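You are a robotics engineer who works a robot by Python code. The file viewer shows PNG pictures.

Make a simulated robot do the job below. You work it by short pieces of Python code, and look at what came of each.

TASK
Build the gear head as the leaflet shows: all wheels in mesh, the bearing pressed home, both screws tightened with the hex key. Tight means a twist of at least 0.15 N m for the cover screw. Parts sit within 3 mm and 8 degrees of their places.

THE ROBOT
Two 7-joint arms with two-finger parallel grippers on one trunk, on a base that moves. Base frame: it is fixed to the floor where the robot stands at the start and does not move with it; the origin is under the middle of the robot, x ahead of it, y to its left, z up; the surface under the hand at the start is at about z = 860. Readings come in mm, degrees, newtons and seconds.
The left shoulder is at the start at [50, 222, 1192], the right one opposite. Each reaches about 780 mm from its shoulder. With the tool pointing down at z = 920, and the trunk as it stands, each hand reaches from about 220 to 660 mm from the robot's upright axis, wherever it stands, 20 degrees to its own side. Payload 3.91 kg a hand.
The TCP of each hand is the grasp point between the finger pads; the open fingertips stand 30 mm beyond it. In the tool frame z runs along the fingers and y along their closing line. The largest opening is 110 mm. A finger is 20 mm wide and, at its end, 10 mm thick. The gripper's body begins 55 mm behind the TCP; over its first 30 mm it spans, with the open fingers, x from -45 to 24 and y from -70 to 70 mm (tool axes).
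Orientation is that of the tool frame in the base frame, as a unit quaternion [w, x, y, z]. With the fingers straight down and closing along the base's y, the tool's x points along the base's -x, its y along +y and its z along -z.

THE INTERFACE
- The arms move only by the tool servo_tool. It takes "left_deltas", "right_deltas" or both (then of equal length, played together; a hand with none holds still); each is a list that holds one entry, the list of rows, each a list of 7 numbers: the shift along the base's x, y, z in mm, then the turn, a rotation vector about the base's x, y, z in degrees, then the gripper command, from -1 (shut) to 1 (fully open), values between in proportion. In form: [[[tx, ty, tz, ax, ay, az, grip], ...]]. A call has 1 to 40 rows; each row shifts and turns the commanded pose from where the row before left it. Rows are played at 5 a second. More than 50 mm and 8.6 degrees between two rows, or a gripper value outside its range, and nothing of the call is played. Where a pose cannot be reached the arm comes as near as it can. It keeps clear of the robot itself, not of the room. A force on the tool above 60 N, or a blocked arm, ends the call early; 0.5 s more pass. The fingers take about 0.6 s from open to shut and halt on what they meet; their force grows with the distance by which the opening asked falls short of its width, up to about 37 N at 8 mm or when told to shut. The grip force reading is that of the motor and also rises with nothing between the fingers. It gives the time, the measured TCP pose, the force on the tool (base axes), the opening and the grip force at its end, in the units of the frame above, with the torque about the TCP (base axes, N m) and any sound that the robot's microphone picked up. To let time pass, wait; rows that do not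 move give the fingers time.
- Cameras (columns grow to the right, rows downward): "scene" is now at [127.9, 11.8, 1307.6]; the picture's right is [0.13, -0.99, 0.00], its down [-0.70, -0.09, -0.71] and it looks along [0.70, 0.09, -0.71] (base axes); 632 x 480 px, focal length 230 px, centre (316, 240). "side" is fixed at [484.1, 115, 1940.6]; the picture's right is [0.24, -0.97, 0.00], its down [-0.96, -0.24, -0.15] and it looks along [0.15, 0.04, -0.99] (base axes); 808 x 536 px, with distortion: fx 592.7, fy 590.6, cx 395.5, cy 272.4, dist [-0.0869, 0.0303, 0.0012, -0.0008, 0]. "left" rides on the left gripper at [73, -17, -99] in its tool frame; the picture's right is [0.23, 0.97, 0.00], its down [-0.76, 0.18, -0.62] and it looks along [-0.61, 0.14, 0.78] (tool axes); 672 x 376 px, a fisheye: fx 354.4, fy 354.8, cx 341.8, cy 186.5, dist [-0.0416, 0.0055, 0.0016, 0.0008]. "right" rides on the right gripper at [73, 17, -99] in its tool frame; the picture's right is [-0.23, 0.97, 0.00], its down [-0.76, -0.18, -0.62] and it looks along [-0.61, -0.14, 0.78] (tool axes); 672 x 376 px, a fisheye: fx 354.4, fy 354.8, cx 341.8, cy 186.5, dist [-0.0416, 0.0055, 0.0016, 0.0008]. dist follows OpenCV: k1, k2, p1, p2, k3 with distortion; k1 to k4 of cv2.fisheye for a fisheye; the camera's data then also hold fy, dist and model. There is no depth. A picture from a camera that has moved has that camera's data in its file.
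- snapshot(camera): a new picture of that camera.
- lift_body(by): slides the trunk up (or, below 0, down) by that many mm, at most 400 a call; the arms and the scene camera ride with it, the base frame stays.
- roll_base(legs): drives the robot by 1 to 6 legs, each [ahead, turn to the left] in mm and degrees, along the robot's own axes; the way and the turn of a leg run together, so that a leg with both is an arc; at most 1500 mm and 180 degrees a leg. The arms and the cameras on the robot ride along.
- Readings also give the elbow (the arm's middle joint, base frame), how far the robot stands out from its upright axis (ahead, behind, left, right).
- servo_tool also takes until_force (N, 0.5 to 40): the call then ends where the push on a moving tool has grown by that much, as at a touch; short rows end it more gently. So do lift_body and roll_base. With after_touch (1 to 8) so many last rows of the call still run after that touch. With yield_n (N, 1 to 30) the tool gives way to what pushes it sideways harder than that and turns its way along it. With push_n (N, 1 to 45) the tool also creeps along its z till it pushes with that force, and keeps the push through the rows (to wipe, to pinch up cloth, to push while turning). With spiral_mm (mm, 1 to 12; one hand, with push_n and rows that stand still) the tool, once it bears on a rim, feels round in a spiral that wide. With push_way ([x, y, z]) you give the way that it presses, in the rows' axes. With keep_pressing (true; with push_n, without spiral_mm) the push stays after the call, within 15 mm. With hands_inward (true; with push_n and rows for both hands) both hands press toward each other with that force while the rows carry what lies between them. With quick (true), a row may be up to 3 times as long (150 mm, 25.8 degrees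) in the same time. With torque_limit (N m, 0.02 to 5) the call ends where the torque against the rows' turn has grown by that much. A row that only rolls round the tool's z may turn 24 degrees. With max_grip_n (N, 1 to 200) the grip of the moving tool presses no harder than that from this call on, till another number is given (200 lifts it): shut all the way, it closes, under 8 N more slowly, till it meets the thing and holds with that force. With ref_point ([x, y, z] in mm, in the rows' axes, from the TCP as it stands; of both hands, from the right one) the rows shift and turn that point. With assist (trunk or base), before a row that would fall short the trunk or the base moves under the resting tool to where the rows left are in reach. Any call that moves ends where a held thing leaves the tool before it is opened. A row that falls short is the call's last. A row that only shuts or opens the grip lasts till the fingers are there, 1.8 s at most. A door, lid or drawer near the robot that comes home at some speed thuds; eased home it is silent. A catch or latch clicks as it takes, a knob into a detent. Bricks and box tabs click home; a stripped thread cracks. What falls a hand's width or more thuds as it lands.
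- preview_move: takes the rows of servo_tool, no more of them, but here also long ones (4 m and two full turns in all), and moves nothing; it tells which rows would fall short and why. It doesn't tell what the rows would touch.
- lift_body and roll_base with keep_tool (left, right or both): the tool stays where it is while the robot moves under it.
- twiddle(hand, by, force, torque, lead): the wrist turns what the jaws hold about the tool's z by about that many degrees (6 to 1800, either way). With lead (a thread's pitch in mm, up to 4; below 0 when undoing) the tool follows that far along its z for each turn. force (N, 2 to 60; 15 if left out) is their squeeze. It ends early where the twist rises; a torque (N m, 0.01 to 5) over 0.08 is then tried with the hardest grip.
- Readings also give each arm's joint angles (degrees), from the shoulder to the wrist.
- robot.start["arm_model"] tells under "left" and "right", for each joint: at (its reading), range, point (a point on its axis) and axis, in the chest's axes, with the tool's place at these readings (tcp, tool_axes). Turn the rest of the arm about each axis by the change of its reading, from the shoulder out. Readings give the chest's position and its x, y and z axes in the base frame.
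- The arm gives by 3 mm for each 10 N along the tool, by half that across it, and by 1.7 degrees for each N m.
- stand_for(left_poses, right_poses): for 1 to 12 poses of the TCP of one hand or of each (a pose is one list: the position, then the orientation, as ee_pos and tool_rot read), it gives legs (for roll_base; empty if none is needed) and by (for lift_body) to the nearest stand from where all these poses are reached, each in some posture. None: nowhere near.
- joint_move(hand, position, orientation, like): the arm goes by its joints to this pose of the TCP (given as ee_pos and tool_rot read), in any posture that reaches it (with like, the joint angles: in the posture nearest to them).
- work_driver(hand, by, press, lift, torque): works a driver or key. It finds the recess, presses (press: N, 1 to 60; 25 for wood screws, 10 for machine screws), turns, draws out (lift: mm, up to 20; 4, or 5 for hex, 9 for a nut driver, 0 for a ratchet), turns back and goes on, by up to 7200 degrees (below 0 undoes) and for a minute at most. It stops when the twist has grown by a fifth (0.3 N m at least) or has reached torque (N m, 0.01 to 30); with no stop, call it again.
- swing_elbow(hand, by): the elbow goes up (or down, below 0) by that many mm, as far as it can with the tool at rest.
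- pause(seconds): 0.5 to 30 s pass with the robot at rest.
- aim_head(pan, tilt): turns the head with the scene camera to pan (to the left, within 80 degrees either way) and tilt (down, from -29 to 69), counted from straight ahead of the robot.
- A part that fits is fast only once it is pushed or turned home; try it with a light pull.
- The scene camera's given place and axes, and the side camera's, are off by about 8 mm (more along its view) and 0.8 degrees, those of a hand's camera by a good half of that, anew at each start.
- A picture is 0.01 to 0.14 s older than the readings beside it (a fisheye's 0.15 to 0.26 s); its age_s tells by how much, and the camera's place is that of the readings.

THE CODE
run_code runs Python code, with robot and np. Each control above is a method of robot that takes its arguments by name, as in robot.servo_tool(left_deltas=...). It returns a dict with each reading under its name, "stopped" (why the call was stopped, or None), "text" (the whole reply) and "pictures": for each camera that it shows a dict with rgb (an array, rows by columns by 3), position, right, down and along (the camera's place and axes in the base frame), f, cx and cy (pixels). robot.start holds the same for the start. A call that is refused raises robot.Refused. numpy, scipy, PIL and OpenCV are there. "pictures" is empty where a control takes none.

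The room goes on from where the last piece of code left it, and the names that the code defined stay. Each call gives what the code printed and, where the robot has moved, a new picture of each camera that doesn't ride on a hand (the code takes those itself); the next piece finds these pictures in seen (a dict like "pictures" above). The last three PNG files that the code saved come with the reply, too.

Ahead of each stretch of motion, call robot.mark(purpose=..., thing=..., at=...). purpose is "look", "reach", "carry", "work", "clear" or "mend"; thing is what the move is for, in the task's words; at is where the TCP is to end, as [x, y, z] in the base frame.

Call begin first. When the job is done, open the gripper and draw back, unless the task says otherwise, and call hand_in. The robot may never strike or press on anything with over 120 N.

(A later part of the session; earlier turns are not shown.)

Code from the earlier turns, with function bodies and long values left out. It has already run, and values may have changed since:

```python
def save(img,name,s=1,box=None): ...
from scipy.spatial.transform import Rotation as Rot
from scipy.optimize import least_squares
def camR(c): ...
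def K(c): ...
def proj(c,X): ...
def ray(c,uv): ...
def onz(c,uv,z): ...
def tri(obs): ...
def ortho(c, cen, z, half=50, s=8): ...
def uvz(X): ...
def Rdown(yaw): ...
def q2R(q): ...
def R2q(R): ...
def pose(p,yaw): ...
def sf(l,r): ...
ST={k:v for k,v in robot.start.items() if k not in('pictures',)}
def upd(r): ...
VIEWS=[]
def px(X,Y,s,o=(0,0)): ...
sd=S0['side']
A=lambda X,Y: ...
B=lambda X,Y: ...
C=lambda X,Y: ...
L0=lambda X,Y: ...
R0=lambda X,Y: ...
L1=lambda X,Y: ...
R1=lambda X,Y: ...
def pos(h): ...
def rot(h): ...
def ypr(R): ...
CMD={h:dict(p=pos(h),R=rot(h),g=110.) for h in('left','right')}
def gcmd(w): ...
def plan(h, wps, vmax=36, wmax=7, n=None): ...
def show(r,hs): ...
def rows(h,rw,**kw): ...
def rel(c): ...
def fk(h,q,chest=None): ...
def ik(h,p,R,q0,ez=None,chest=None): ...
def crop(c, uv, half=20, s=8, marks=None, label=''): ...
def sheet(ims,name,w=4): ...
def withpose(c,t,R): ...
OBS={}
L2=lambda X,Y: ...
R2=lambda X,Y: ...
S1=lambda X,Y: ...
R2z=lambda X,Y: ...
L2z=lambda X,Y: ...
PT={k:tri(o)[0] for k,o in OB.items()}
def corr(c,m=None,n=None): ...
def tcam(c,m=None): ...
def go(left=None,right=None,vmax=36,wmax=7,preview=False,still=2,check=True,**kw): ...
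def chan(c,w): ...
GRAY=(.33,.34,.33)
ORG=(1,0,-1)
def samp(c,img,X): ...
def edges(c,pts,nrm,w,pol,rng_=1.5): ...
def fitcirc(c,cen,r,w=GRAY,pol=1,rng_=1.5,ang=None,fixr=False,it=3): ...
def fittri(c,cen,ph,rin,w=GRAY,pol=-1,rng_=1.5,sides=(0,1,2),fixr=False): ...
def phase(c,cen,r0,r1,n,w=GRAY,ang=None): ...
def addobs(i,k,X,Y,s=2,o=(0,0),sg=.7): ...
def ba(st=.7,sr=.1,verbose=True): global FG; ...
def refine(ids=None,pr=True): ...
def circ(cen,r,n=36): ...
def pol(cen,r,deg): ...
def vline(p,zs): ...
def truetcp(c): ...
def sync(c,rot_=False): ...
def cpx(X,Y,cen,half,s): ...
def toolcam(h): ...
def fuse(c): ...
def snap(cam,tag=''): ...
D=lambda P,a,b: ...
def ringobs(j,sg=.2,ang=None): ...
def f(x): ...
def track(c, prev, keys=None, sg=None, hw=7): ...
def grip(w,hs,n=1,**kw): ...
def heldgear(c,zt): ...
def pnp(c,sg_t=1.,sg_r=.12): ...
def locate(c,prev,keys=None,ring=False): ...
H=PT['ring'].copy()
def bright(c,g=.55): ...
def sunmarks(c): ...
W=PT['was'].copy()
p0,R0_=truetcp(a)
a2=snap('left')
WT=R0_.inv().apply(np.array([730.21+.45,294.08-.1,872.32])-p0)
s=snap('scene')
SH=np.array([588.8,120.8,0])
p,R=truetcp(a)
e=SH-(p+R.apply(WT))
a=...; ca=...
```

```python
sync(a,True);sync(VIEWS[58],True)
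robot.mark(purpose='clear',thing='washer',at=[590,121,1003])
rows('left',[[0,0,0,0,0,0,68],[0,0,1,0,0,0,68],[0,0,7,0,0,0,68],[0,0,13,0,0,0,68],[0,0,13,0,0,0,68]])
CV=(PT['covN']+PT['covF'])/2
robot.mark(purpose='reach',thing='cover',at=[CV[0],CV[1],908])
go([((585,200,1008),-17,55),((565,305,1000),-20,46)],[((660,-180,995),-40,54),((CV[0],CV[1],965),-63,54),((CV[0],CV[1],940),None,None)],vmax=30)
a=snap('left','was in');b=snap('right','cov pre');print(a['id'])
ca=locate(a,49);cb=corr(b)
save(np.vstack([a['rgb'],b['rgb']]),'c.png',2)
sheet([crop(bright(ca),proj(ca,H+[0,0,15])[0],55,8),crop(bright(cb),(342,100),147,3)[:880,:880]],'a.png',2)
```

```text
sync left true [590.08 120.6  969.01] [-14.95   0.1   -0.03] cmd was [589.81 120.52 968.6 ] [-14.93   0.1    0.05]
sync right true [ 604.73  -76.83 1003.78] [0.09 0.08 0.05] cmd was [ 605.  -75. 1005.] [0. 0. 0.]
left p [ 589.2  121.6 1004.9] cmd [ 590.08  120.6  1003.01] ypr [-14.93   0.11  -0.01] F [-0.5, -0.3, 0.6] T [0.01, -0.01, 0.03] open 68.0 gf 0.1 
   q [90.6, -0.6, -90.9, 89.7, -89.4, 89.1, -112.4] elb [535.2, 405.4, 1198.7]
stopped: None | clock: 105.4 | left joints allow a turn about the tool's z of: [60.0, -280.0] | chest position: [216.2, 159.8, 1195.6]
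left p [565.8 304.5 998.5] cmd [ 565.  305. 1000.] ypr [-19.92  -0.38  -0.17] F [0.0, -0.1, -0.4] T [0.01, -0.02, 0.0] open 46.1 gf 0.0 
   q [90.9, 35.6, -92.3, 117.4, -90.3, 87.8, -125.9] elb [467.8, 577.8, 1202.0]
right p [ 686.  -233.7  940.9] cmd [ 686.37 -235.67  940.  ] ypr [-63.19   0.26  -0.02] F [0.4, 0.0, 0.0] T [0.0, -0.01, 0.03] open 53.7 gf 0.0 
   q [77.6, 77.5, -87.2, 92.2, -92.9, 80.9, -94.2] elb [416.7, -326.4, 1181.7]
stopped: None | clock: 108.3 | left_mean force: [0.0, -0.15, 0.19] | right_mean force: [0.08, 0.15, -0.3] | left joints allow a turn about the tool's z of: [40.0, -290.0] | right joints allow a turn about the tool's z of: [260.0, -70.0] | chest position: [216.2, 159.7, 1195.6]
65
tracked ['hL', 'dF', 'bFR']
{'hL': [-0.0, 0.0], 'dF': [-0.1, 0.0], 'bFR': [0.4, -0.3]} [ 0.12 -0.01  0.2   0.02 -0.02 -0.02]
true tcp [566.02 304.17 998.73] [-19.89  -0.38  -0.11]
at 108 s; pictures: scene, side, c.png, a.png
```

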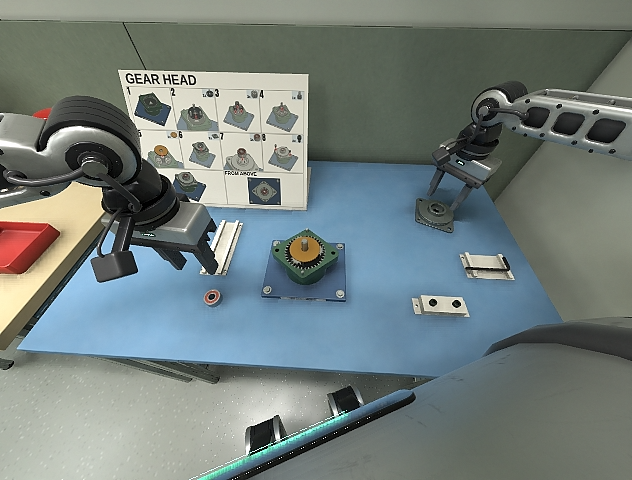

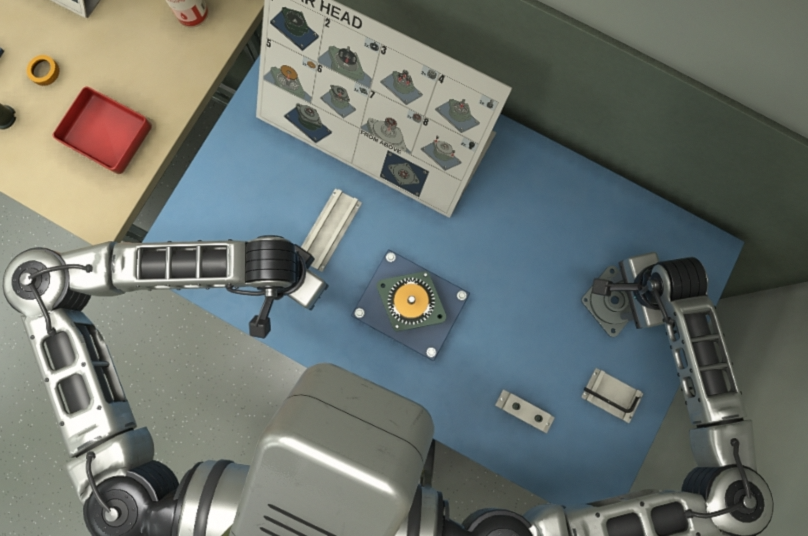

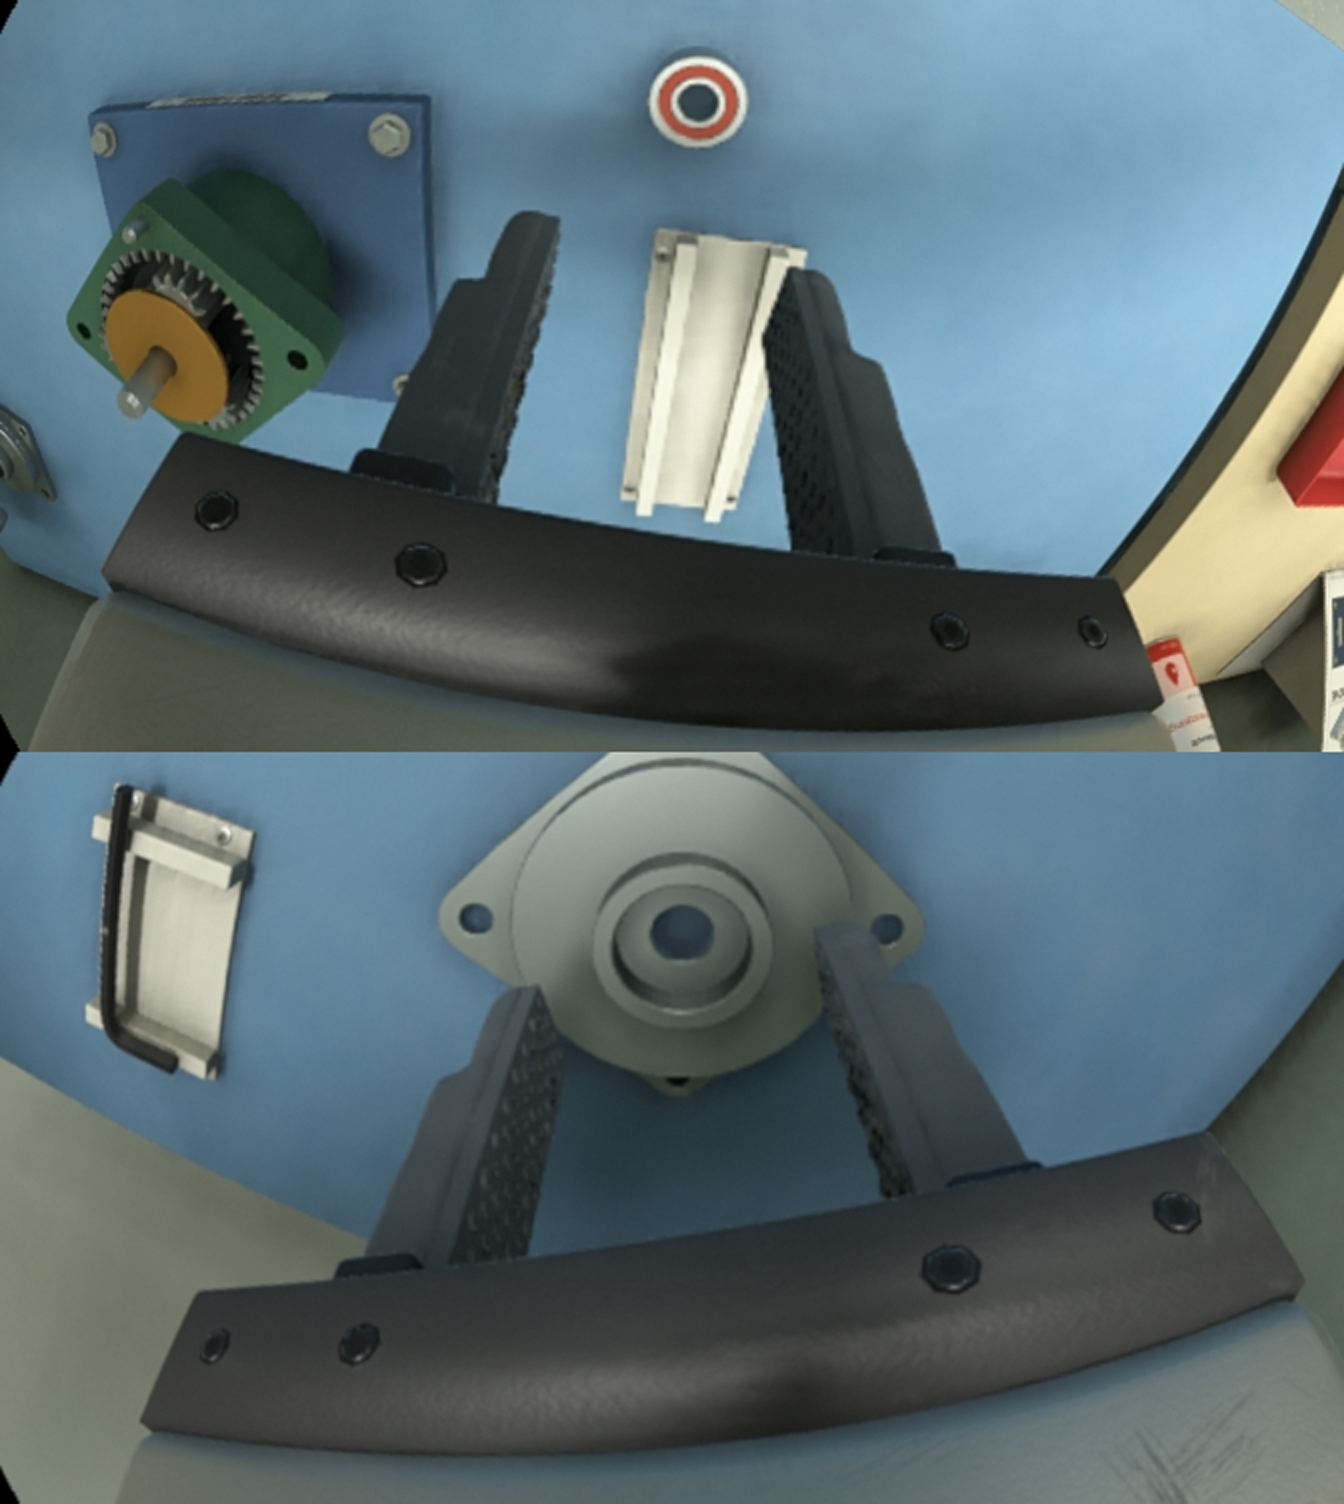

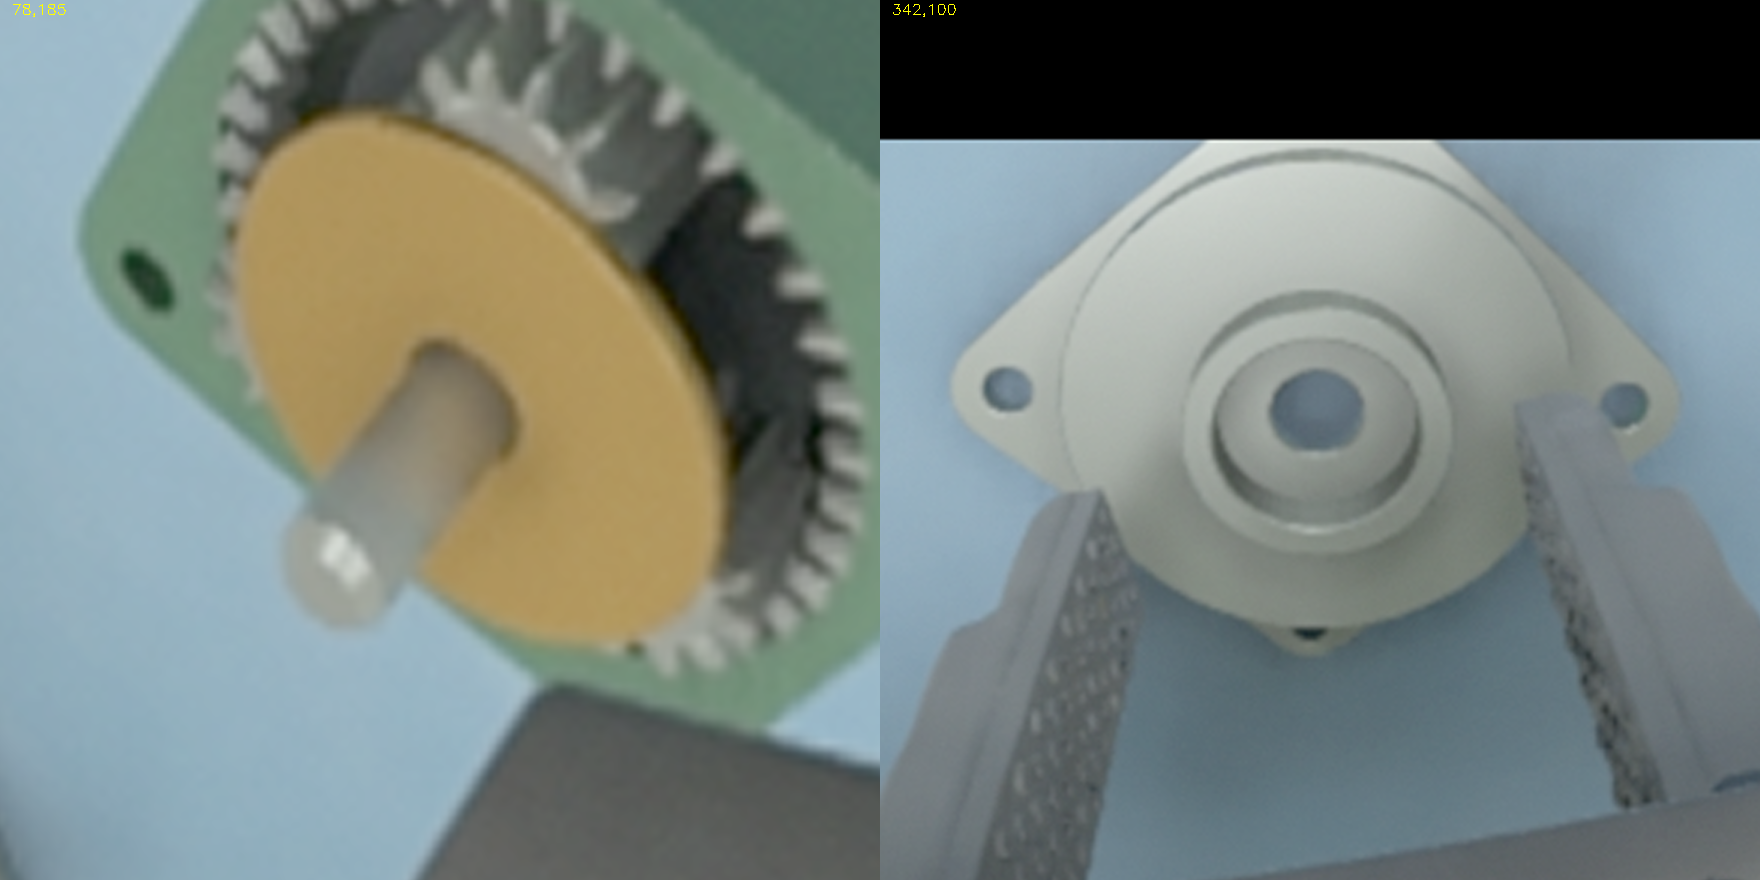

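```python
oN=fitcirc(cb,onz(cb,px(476,919-752,2),864)[0],4.5,ORG,1,1.5);oF=fitcirc(cb,onz(cb,px(887,930-752,2),864)[0],4.5,ORG,1,1.5,ang=np.arange(-100,150,5));print(oN,oF,np.linalg.norm(oN[0]-oF[0]))
CV=(oN[0]+oF[0])/2;CVA=np.degrees(np.arctan2(*(oF[0]-oN[0])[1::-1]));print(CV,CVA,truetcp(b)[0])
q=lambda X,Y:cpx(X-880,Y,(342,100),147,3)
def conc(pts,c,cen):
    s=least_squares(lambda x:np.hypot(*(onz(c,pts,x[0])-cen)[:,:2].T)-x[1],[875,20]);return s.x,s.fun
print('boss out',conc([q(1183,430),q(1452,435),q(1317,309),q(1315,552)],cb,CV))
print('boss in',conc([q(1212,430),q(1422,435),q(1317,337),q(1315,532)],cb,CV))
print('dome',conc([q(1061,380),q(1570,355),q(1320,161),q(1313,628)],cb,CV))
print('hole',conc([q(1270,410),q(1365,410),q(1317,369)],cb,CV))
for z in (872,874,876,878): print(z,np.hypot(*(onz(cb,[q(1317,291),q(1315,499)],z)-CV)[:,:2].T))
print('far dowel hole',onz(cb,[q(1311,639),q(1294,630),q(1329,630)],864)-CV, np.linalg.norm((PT['covL']-(PT['covN']+PT['covF'])/2)[:2]))
print('shaft',tri([(ca,cpx(339,577,(78,185),55,8)),(corr(VIEWS[64]),cpx(441,540,(332,150),110,4))]), [fitcirc(ca,[588.8,120.8,z],29,ORG,-1,2) for z in(938,940)])
c=corr(sd);sheet([ortho(bright(c),CV,864,70,6),ortho(bright(corr(VIEWS[6])),CV,864,70,6)],'a.png',2)
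```

```text
(array([ 632.14, -246.5 ,  864.  ]), 4.42, 0.144, 60) (array([ 739.22, -223.29,  864.  ]), 4.32, 0.15, 50) 109.56225912255039
[ 685.68 -234.9   864.  ] 12.231481506895816 [ 685.52 -233.26  940.79]
boss out (array([884.54,  20.99]), array([-0.02, -0.07,  0.05,  0.04]))
boss in (array([885.31,  16.53]), array([-0.15, -0.4 ,  0.29,  0.25]))
dome (array([875.82,  42.36]), array([ 0.01, -0.08,  0.05,  0.03]))
hole (array([875.04,   7.75]), array([ 0.01, -0.01, -0.  ]))
872 [20.17 17.72]
874 [20.76 16.67]
876 [21.35 15.61]
878 [21.95 14.56]
far dowel hole [[ 11.53 -51.98   0.  ]
 [  7.76 -50.66   0.  ]
 [ 14.46 -49.03   0.  ]] 48.7698731195012
shaft (array([589.82, 120.94, 962.99]), [array([0.09, 0.84]), array([-0.04, -1.56])]) [(array([589.39, 119.7 , 938.  ]), 29.39, 0.259, 56), (array([588.14, 122.21, 940.  ]), 29.02, 0.256, 56)]
at 108 s; pictures: a.png
```

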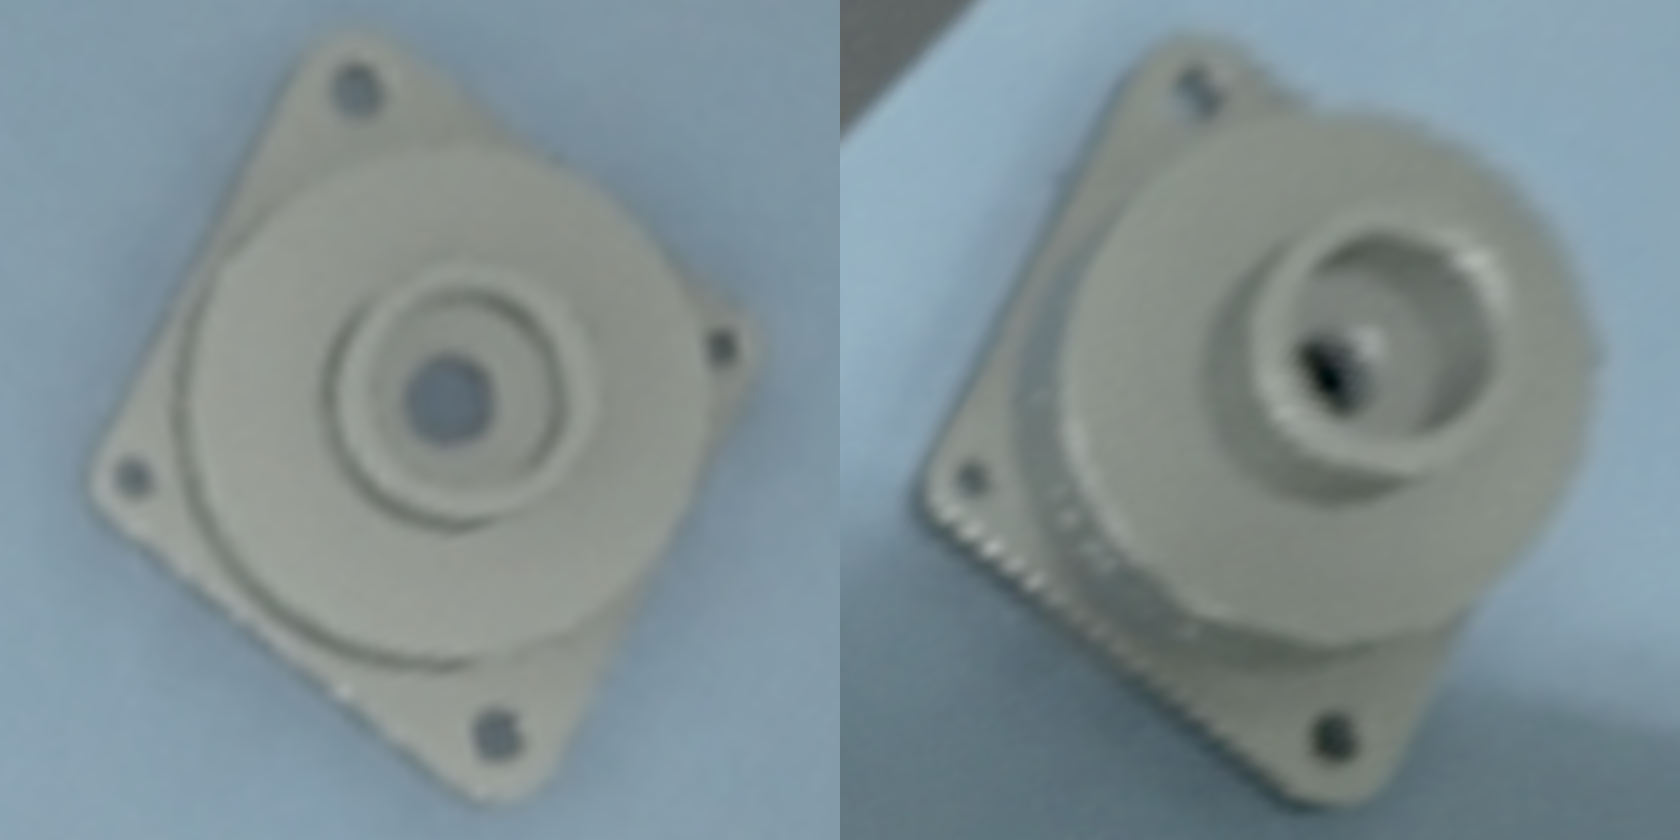

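```python
sync(b,True)
go(None,[((CV[0],CV[1]+.3,906.8),-63,52)],vmax=12,still=1)
grip(0,['right'],max_grip_n=200)
assert 38<ST['right_opening']<44
b0=snap('right','cov gripped');print(b0['id'],truetcp(b0)[0])
robot.mark(purpose='carry',thing='cover',at=[H[0],H[1],977])
go(None,[((CV[0]-1,CV[1]+2,935),None,None)],vmax=15)
b=snap('right','cov lifted')
save(np.vstack([b0['rgb'][:220,150:540],b['rgb'][:220,150:540]]),'c.png',3.5)
```

```text
sync right true [ 685.52 -233.26  940.79] [-63.18   0.26  -0.02] cmd was [ 686.37 -235.67  940.  ] [-63.   0.   0.]
right p [ 687.1 -236.   908.1] cmd [ 685.68 -234.6   906.8 ] ypr [-63.09  -0.38  -0.17] F [-0.3, -0.2, 0.4] T [-0.01, -0.01, 0.03] open 53.7 gf 0.0 
   q [73.9, 75.9, -88.7, 90.1, -94.3, 75.8, -94.5] elb [425.1, -323.8, 1168.3]
stopped: None | clock: 109.7 | right joints allow a turn about the tool's z of: [260.0, -70.0] | chest position: [216.2, 159.8, 1195.6]
right p [ 687.  -235.9  908. ] cmd [ 685.68 -234.6   906.8 ] ypr [-63.09  -0.38  -0.17] F [0.4, 0.8, -0.1] T [-0.11, -0.03, -0.03] open 41.1 gf 36.9 
   q [73.9, 75.9, -88.7, 90.1, -94.3, 75.9, -94.5] elb [424.2, -322.2, 1171.8]
stopped: None | clock: 110.5 | left_mean force: [-0.08, 0.13, 0.29] | right_mean force: [0.17, 0.05, -0.04] | right joints allow a turn about the tool's z of: [260.0, -70.0] | chest position: [216.2, 159.8, 1195.6]
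67 [ 687.14 -235.61  907.67]
right p [ 687.4 -233.2  936. ] cmd [ 684.68 -232.9   935.  ] ypr [-63.09  -0.38  -0.17] F [0.0, -0.8, -0.9] T [0.0, -0.01, -0.01] open 41.1 gf 37.2 
   q [76.3, 77.2, -86.6, 92.3, -93.7, 80.2, -93.8] elb [419.1, -326.3, 1174.8]
stopped: None | clock: 111.8 | left_mean force: [0.24, -0.36, -0.08] | right_mean force: [0.46, -0.24, -1.28] | right joints allow a turn about the tool's z of: [260.0, -70.0] | chest position: [216.3, 159.6, 1195.6]
at 112 s; pictures: scene, side, c.png
```

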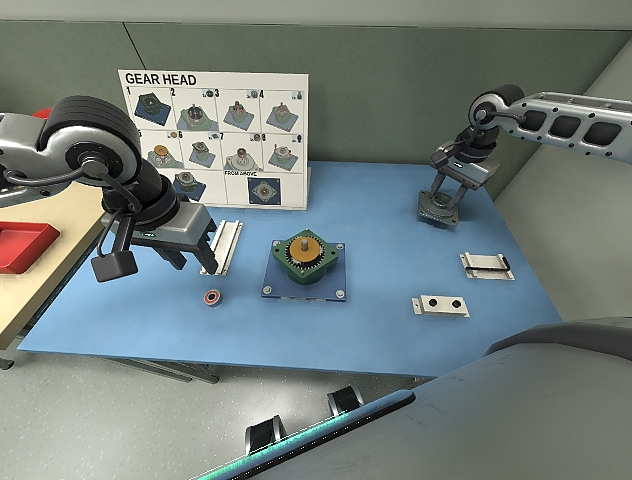

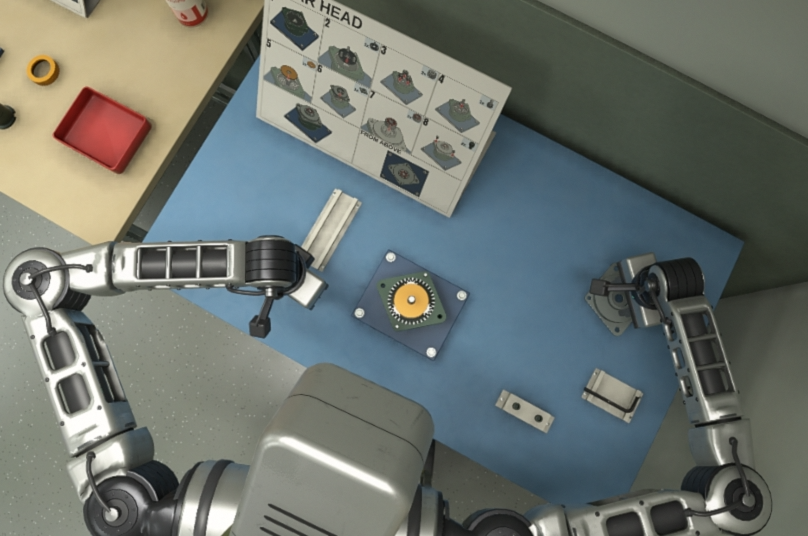

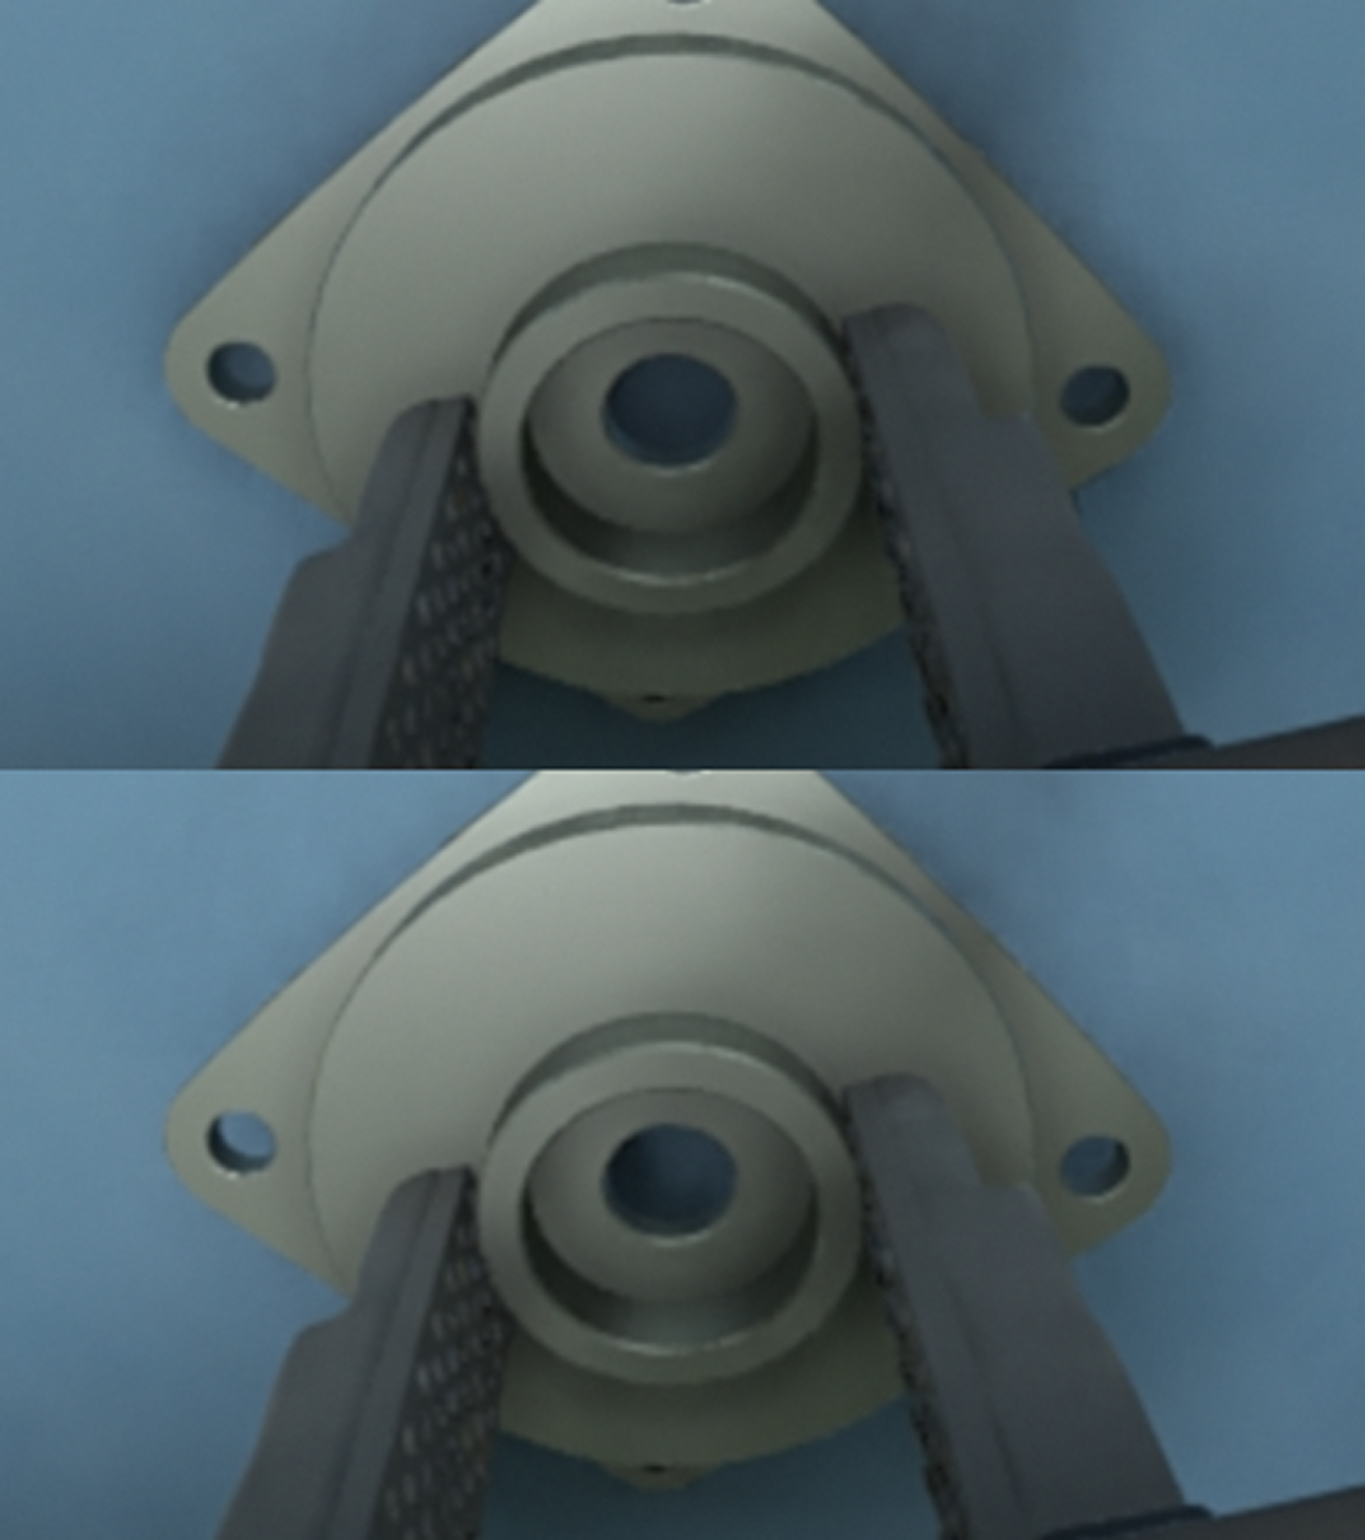

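```python
c0=corr(b0);p0,R0_=truetcp(b0)
uvs=[px(241,374,3.5,(150,0)),px(1094,398,3.5,(150,0))]
for z in(862.5,863.5,864.5):
    X=onz(c0,uvs,z);print(z,X.mean(0),np.linalg.norm(X[1]-X[0]))
from scipy.optimize import brentq
z=brentq(lambda z:np.linalg.norm(np.diff(onz(c0,uvs,z),axis=0))-110,850,880);z=(z+863.5)/2;X=onz(c0,uvs,z);COVT=R0_.inv().apply(X-p0);print(z,COVT)
def cover(c):
    p,R=truetcp(c);X=p+R.apply(COVT);d=X[1]-X[0];dh=PT['hL']-PT['hR']
    e=H-X.mean(0);ea=np.degrees(np.arctan2(dh[1],dh[0])-np.arctan2(d[1],d[0]));print('cover at',X.mean(0),'err',e[:2],ea);return e,ea
sync(b,True);e,ea=cover(b);yf=ypr(CMD['right']['R'])[0]+ea
Rf=Rot.from_euler('z',ea,degrees=True)*R0_;off=Rf.apply(COVT.mean(0));tg=np.array([H[0]-off[0],H[1]-off[1],1007]);print(tg,ypr(Rf))
go(None,[((665,-160,1000),-45,None),(tg+[12,-40,20],Rf,None),(tg+[0,0,14],None,None),(tg,None,None)],vmax=28,wmax=6)
a=snap('left','cov over');b=snap('right','cov over');print(a['id'])
save(np.vstack([a['rgb'],b['rgb']]),'c.png',2)
```

```text
862.5 [ 687.09 -236.5   862.5 ] 111.263740192569
863.5 [ 686.97 -236.02  863.5 ] 110.46573933477615
864.5 [ 686.84 -235.54  864.5 ] 109.66773847698342
863.791816312118 [[ 14.28 -53.45  43.95]
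 [-14.05  53.08  43.81]]
sync right true [ 686.39 -232.25  935.86] [-63.1   -0.3   -0.13] cmd was [ 684.68 -232.9   935.  ] [-63.   0.   0.]
cover at [ 686.19 -232.48  891.98] err [-97.16 353.24] 63.523391803859504
[ 588.88  121.07 1007.  ] [ 0.51 -0.34 -0.17]
right p [ 588.7  119.1 1006.2] cmd [ 588.88  121.07 1007.  ] ypr [ 0.57 -0.46  0.11] F [-0.2, -0.5, -1.5] T [0.0, -0.01, 0.0] open 41.1 gf 37.1 
   q [85.4, 34.2, -85.1, 117.5, -92.8, 93.6, -89.7] elb [571.3, -168.5, 1179.4]
stopped: None | clock: 115.7 | left_mean force: [0.04, 0.09, -0.13] | right_mean force: [0.4, -0.04, -2.01] | right joints allow a turn about the tool's z of: [260.0, -80.0] | chest position: [216.7, 159.4, 1196.3]
69
at 116 s; pictures: scene, side, c.png
```

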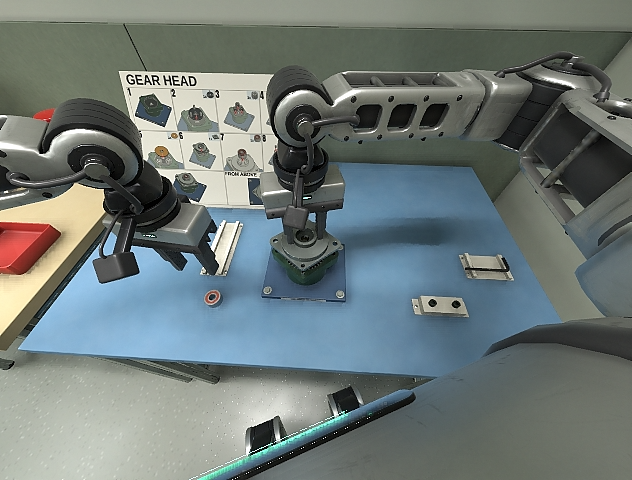

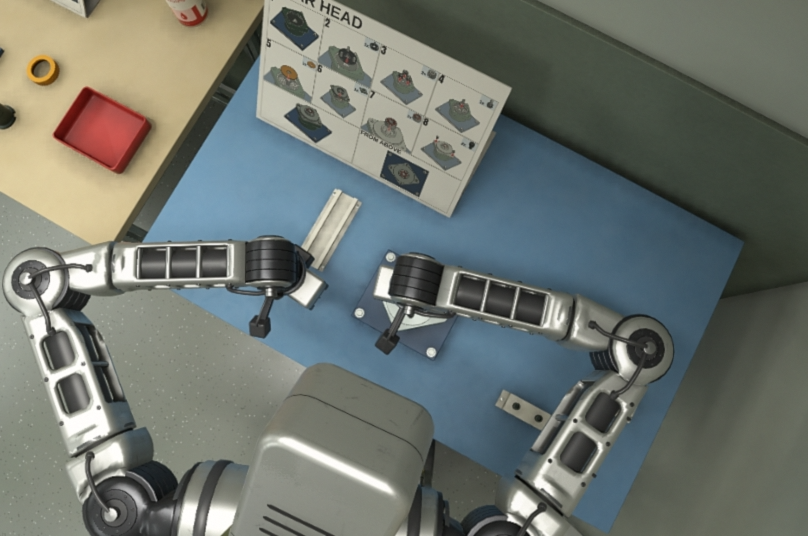

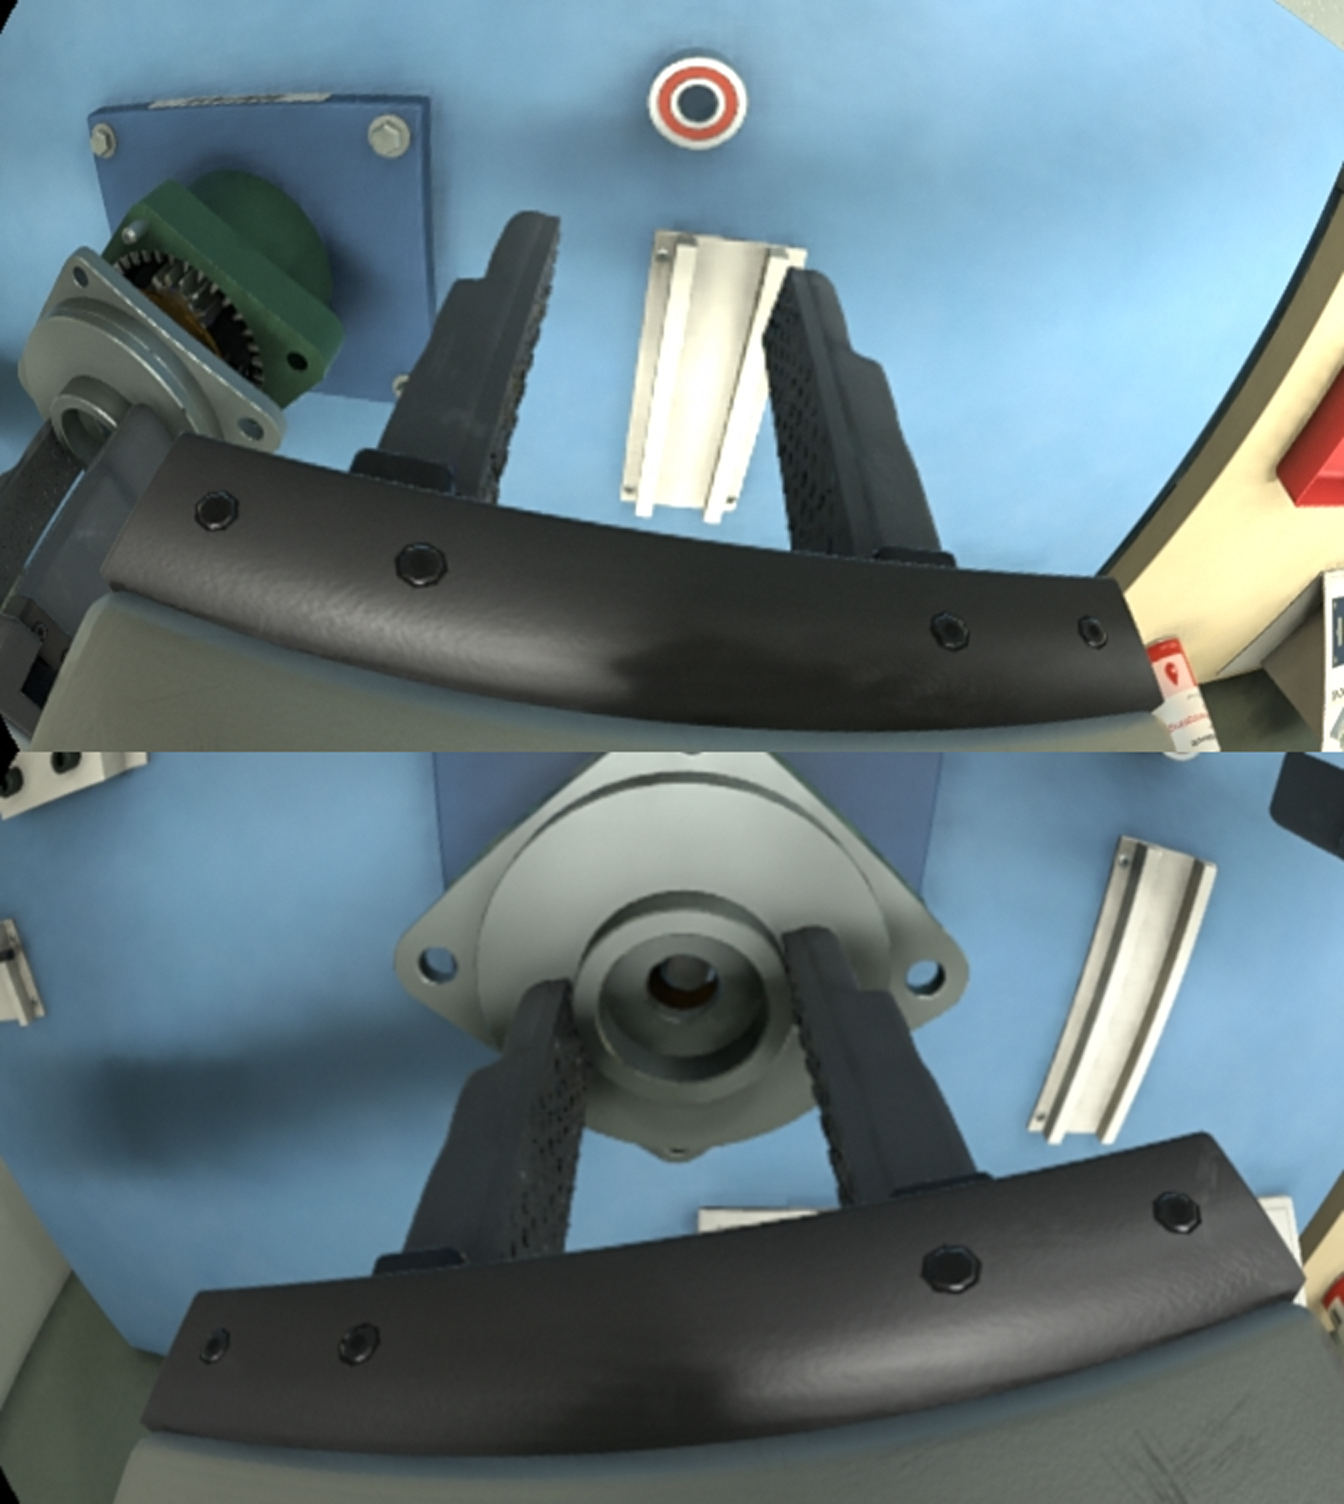

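```python
b=VIEWS[70];a=VIEWS[69];c53=corr(VIEWS[53])
LM=[]
for n,(X,Y,z) in enumerate([(1124,860,862),(1041,1119,862),(34,1004,862),(1203,872,866),(1108,1134,869),(706,1214,862)]):
    k='m%d'%n;PT[k]=onz(corr(b),px(X,Y-752,2),z)[0];uv=proj(c53,PT[k])[0];print(k,PT[k],uv)
    if 8<uv[0]<664: OBS[(53,k)]=(uv,.4);LM.append(k)
cb=locate(b,53,LM);e,ea=cover(b)
ca=locate(a,65)
def covermarks(c):
    p,R=truetcp(c);X=p+R.apply(COVT);m=X.mean(0);d=(X[1]-X[0])/110;n=np.cross([0,0,1],d)
    return np.vstack([circ(X[1],4.5,16),circ(m+50*n,3.4,16),circ(m+[0,0,21],21,40)])
sheet([crop(ca,(85,175),60,9,proj(ca,covermarks(b))),crop(bright(cb),(342,115),36,15,proj(cb,circ([588.8,120.8,965],4.7)))],'a.png',2)
```

```text
m0 [618.21 294.22 862.  ] [568.14  39.57]
m1 [747.24 262.56 862.  ] [536.36 178.05]
m2 [ 551.26 -233.17  862.  ] [ 24.41 153.83]
m3 [623.64 336.68 866.  ] [609.58  42.48]
m4 [759.92 301.12 869.  ] [571.41 183.21]
m5 [770.01  92.28 862.  ] [367.67 238.43]
tracked ['m1', 'm2', 'm3']
{'m1': [-0.2, 0.1], 'm2': [0.0, -0.1], 'm3': [0.1, -0.1]} [-0.41 -0.15 -0.12  0.02  0.02 -0.04]
true tcp [ 587.66  119.39 1006.67] [ 0.56 -0.44  0.16]
cover at [587.88 119.34 962.79] err [1.15 1.43] -0.13463388718897712
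tracked ['hL', 'bFR']
{'hL': [-0.0, 0.0], 'bFR': [0.3, -0.2]} [-0.17  0.05 -0.18  0.04  0.   -0.02]
true tcp [565.78 304.18 998.41] [-19.88  -0.34  -0.1 ]
at 116 s; pictures: none, as the robot has not moved
```

View /workdir/runs/start0/a.png

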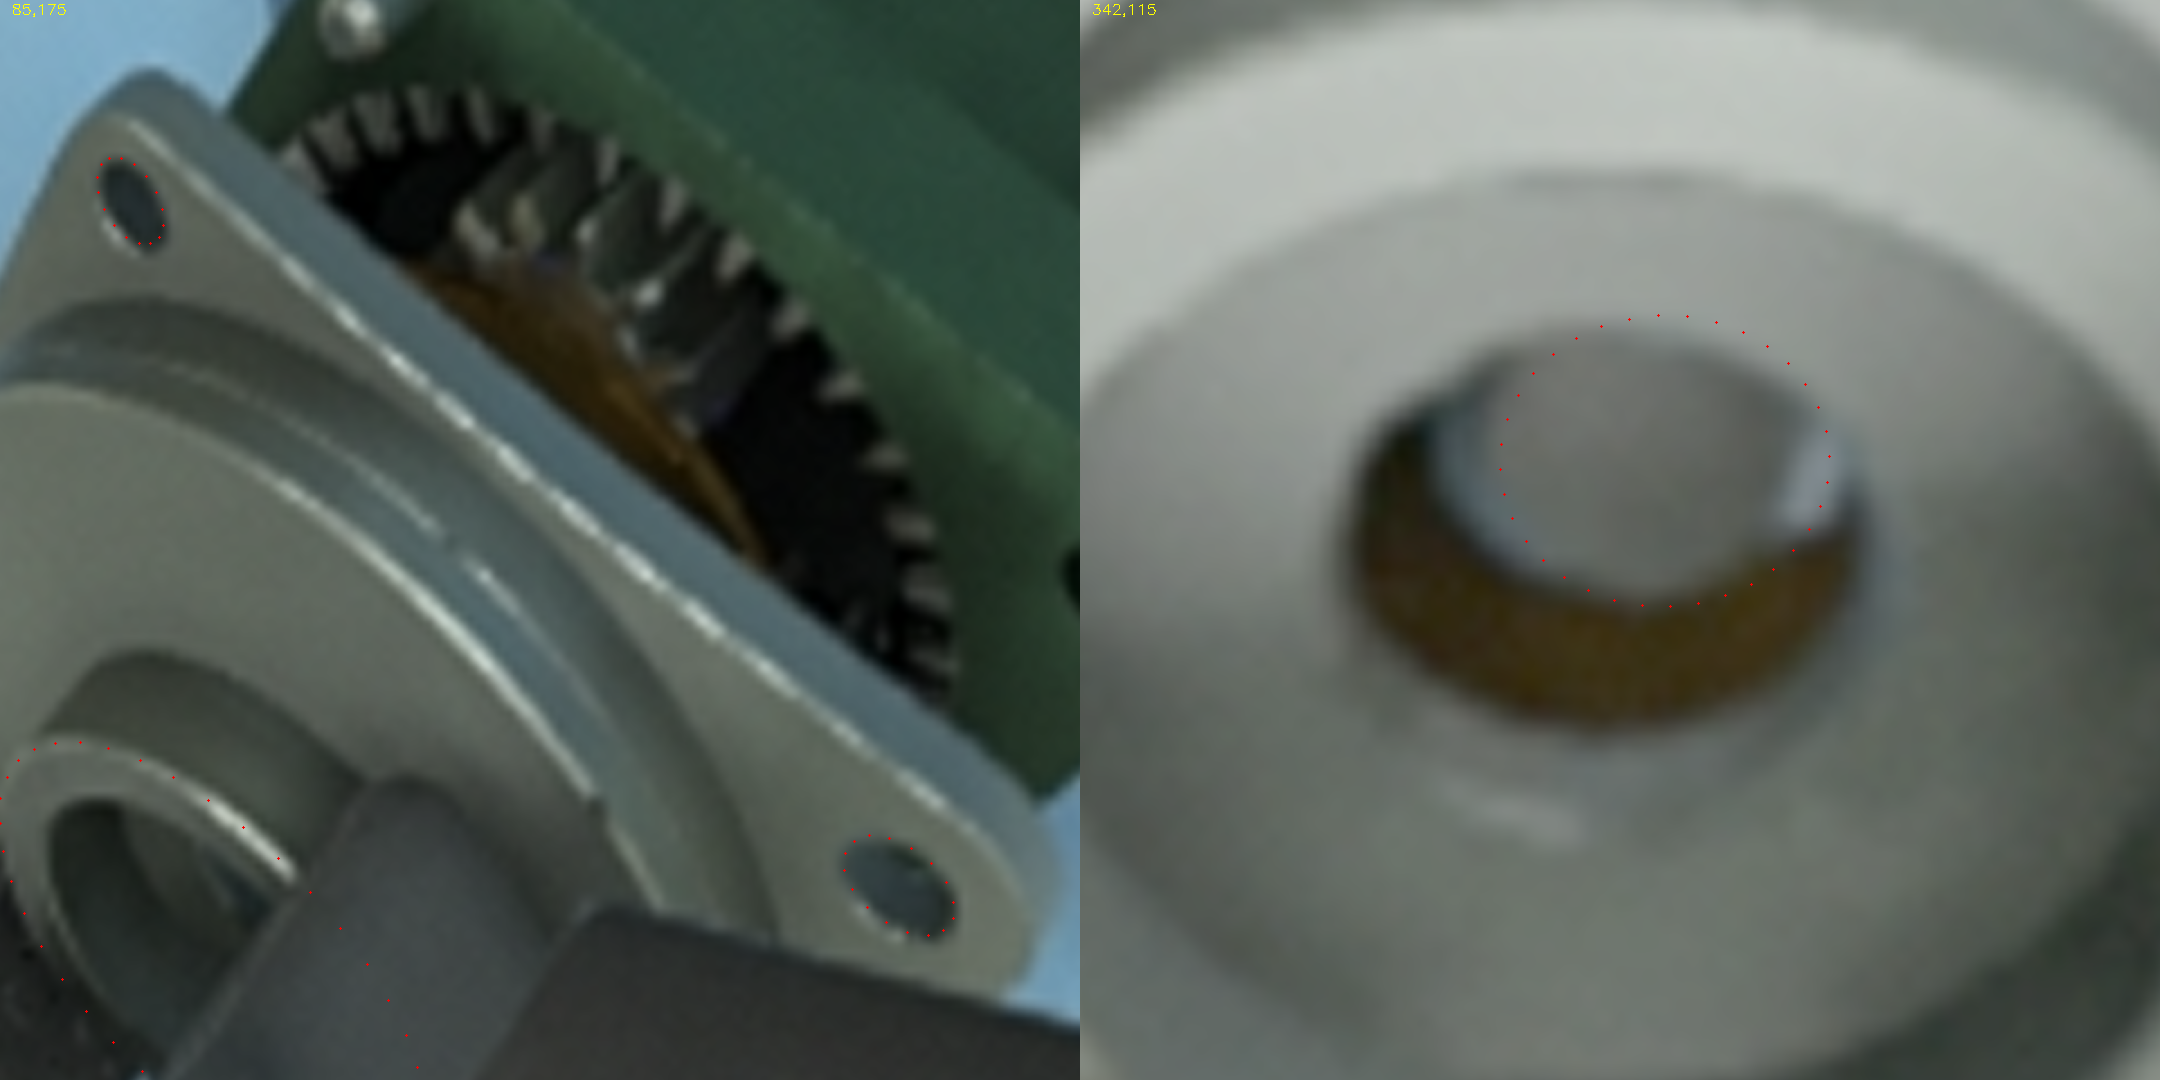

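```python
sync(b,True)
rows('right',[[.6,.8,-1.5,0,0,0],[.3,.4,-3,0,0,0],[0,0,-5,0,0,0],[0,0,-4.5,0,0,0],[0,0,-2.2,0,0,0],[0]*6,[0]*6])
b=snap('right');a=snap('left');cb=locate(b,70);e,ea=cover(b);ca=locate(a,65)
sheet([crop(ca,(95,165),60,9,proj(ca,covermarks(b))),crop(bright(cb),(342,115),36,15,proj(cb,circ([588.8,120.8,965],4.7)))],'a.png',2)
```

```text
sync right true [ 587.66  119.39 1006.67] [ 0.56 -0.44  0.16] cmd was [ 588.88  121.07 1007.  ] [ 0.51 -0.34 -0.17]
right p [589.7 120.2 990.2] cmd [588.56 120.59 990.47] ypr [ 0.57 -0.46  0.11] F [0.8, 0.4, -1.6] T [0.0, 0.0, -0.01] open 41.1 gf 37.1 
   q [83.7, 34.2, -86.5, 117.3, -95.1, 92.2, -90.0] elb [569.3, -168.7, 1169.0]
stopped: None | clock: 117.2 | left_mean force: [-0.05, -0.33, 0.75] | right_mean force: [-0.27, -0.18, -1.28] | right joints allow a turn about the tool's z of: [260.0, -80.0] | chest position: [216.8, 159.5, 1196.3]
tracked ['m1', 'm2', 'm3']
{'m1': [-0.3, 0.3], 'm2': [0.2, 0.1], 'm3': [0.1, -0.3]} [ 0.04 -0.57 -0.39 -0.01 -0.01  0.05]
true tcp [588.63 119.97 990.38] [ 0.61 -0.45  0.1 ]
cover at [588.86 119.87 946.49] err [0.17 0.9 ] -0.19191521957960792
tracked ['bFR']
{'bFR': [0.1, -0.1]} [-0.18  0.25 -0.31  0.03  0.01 -0.01]
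true tcp [565.8  304.4  998.17] [-19.86  -0.33  -0.11]
at 117 s; pictures: scene, side
```

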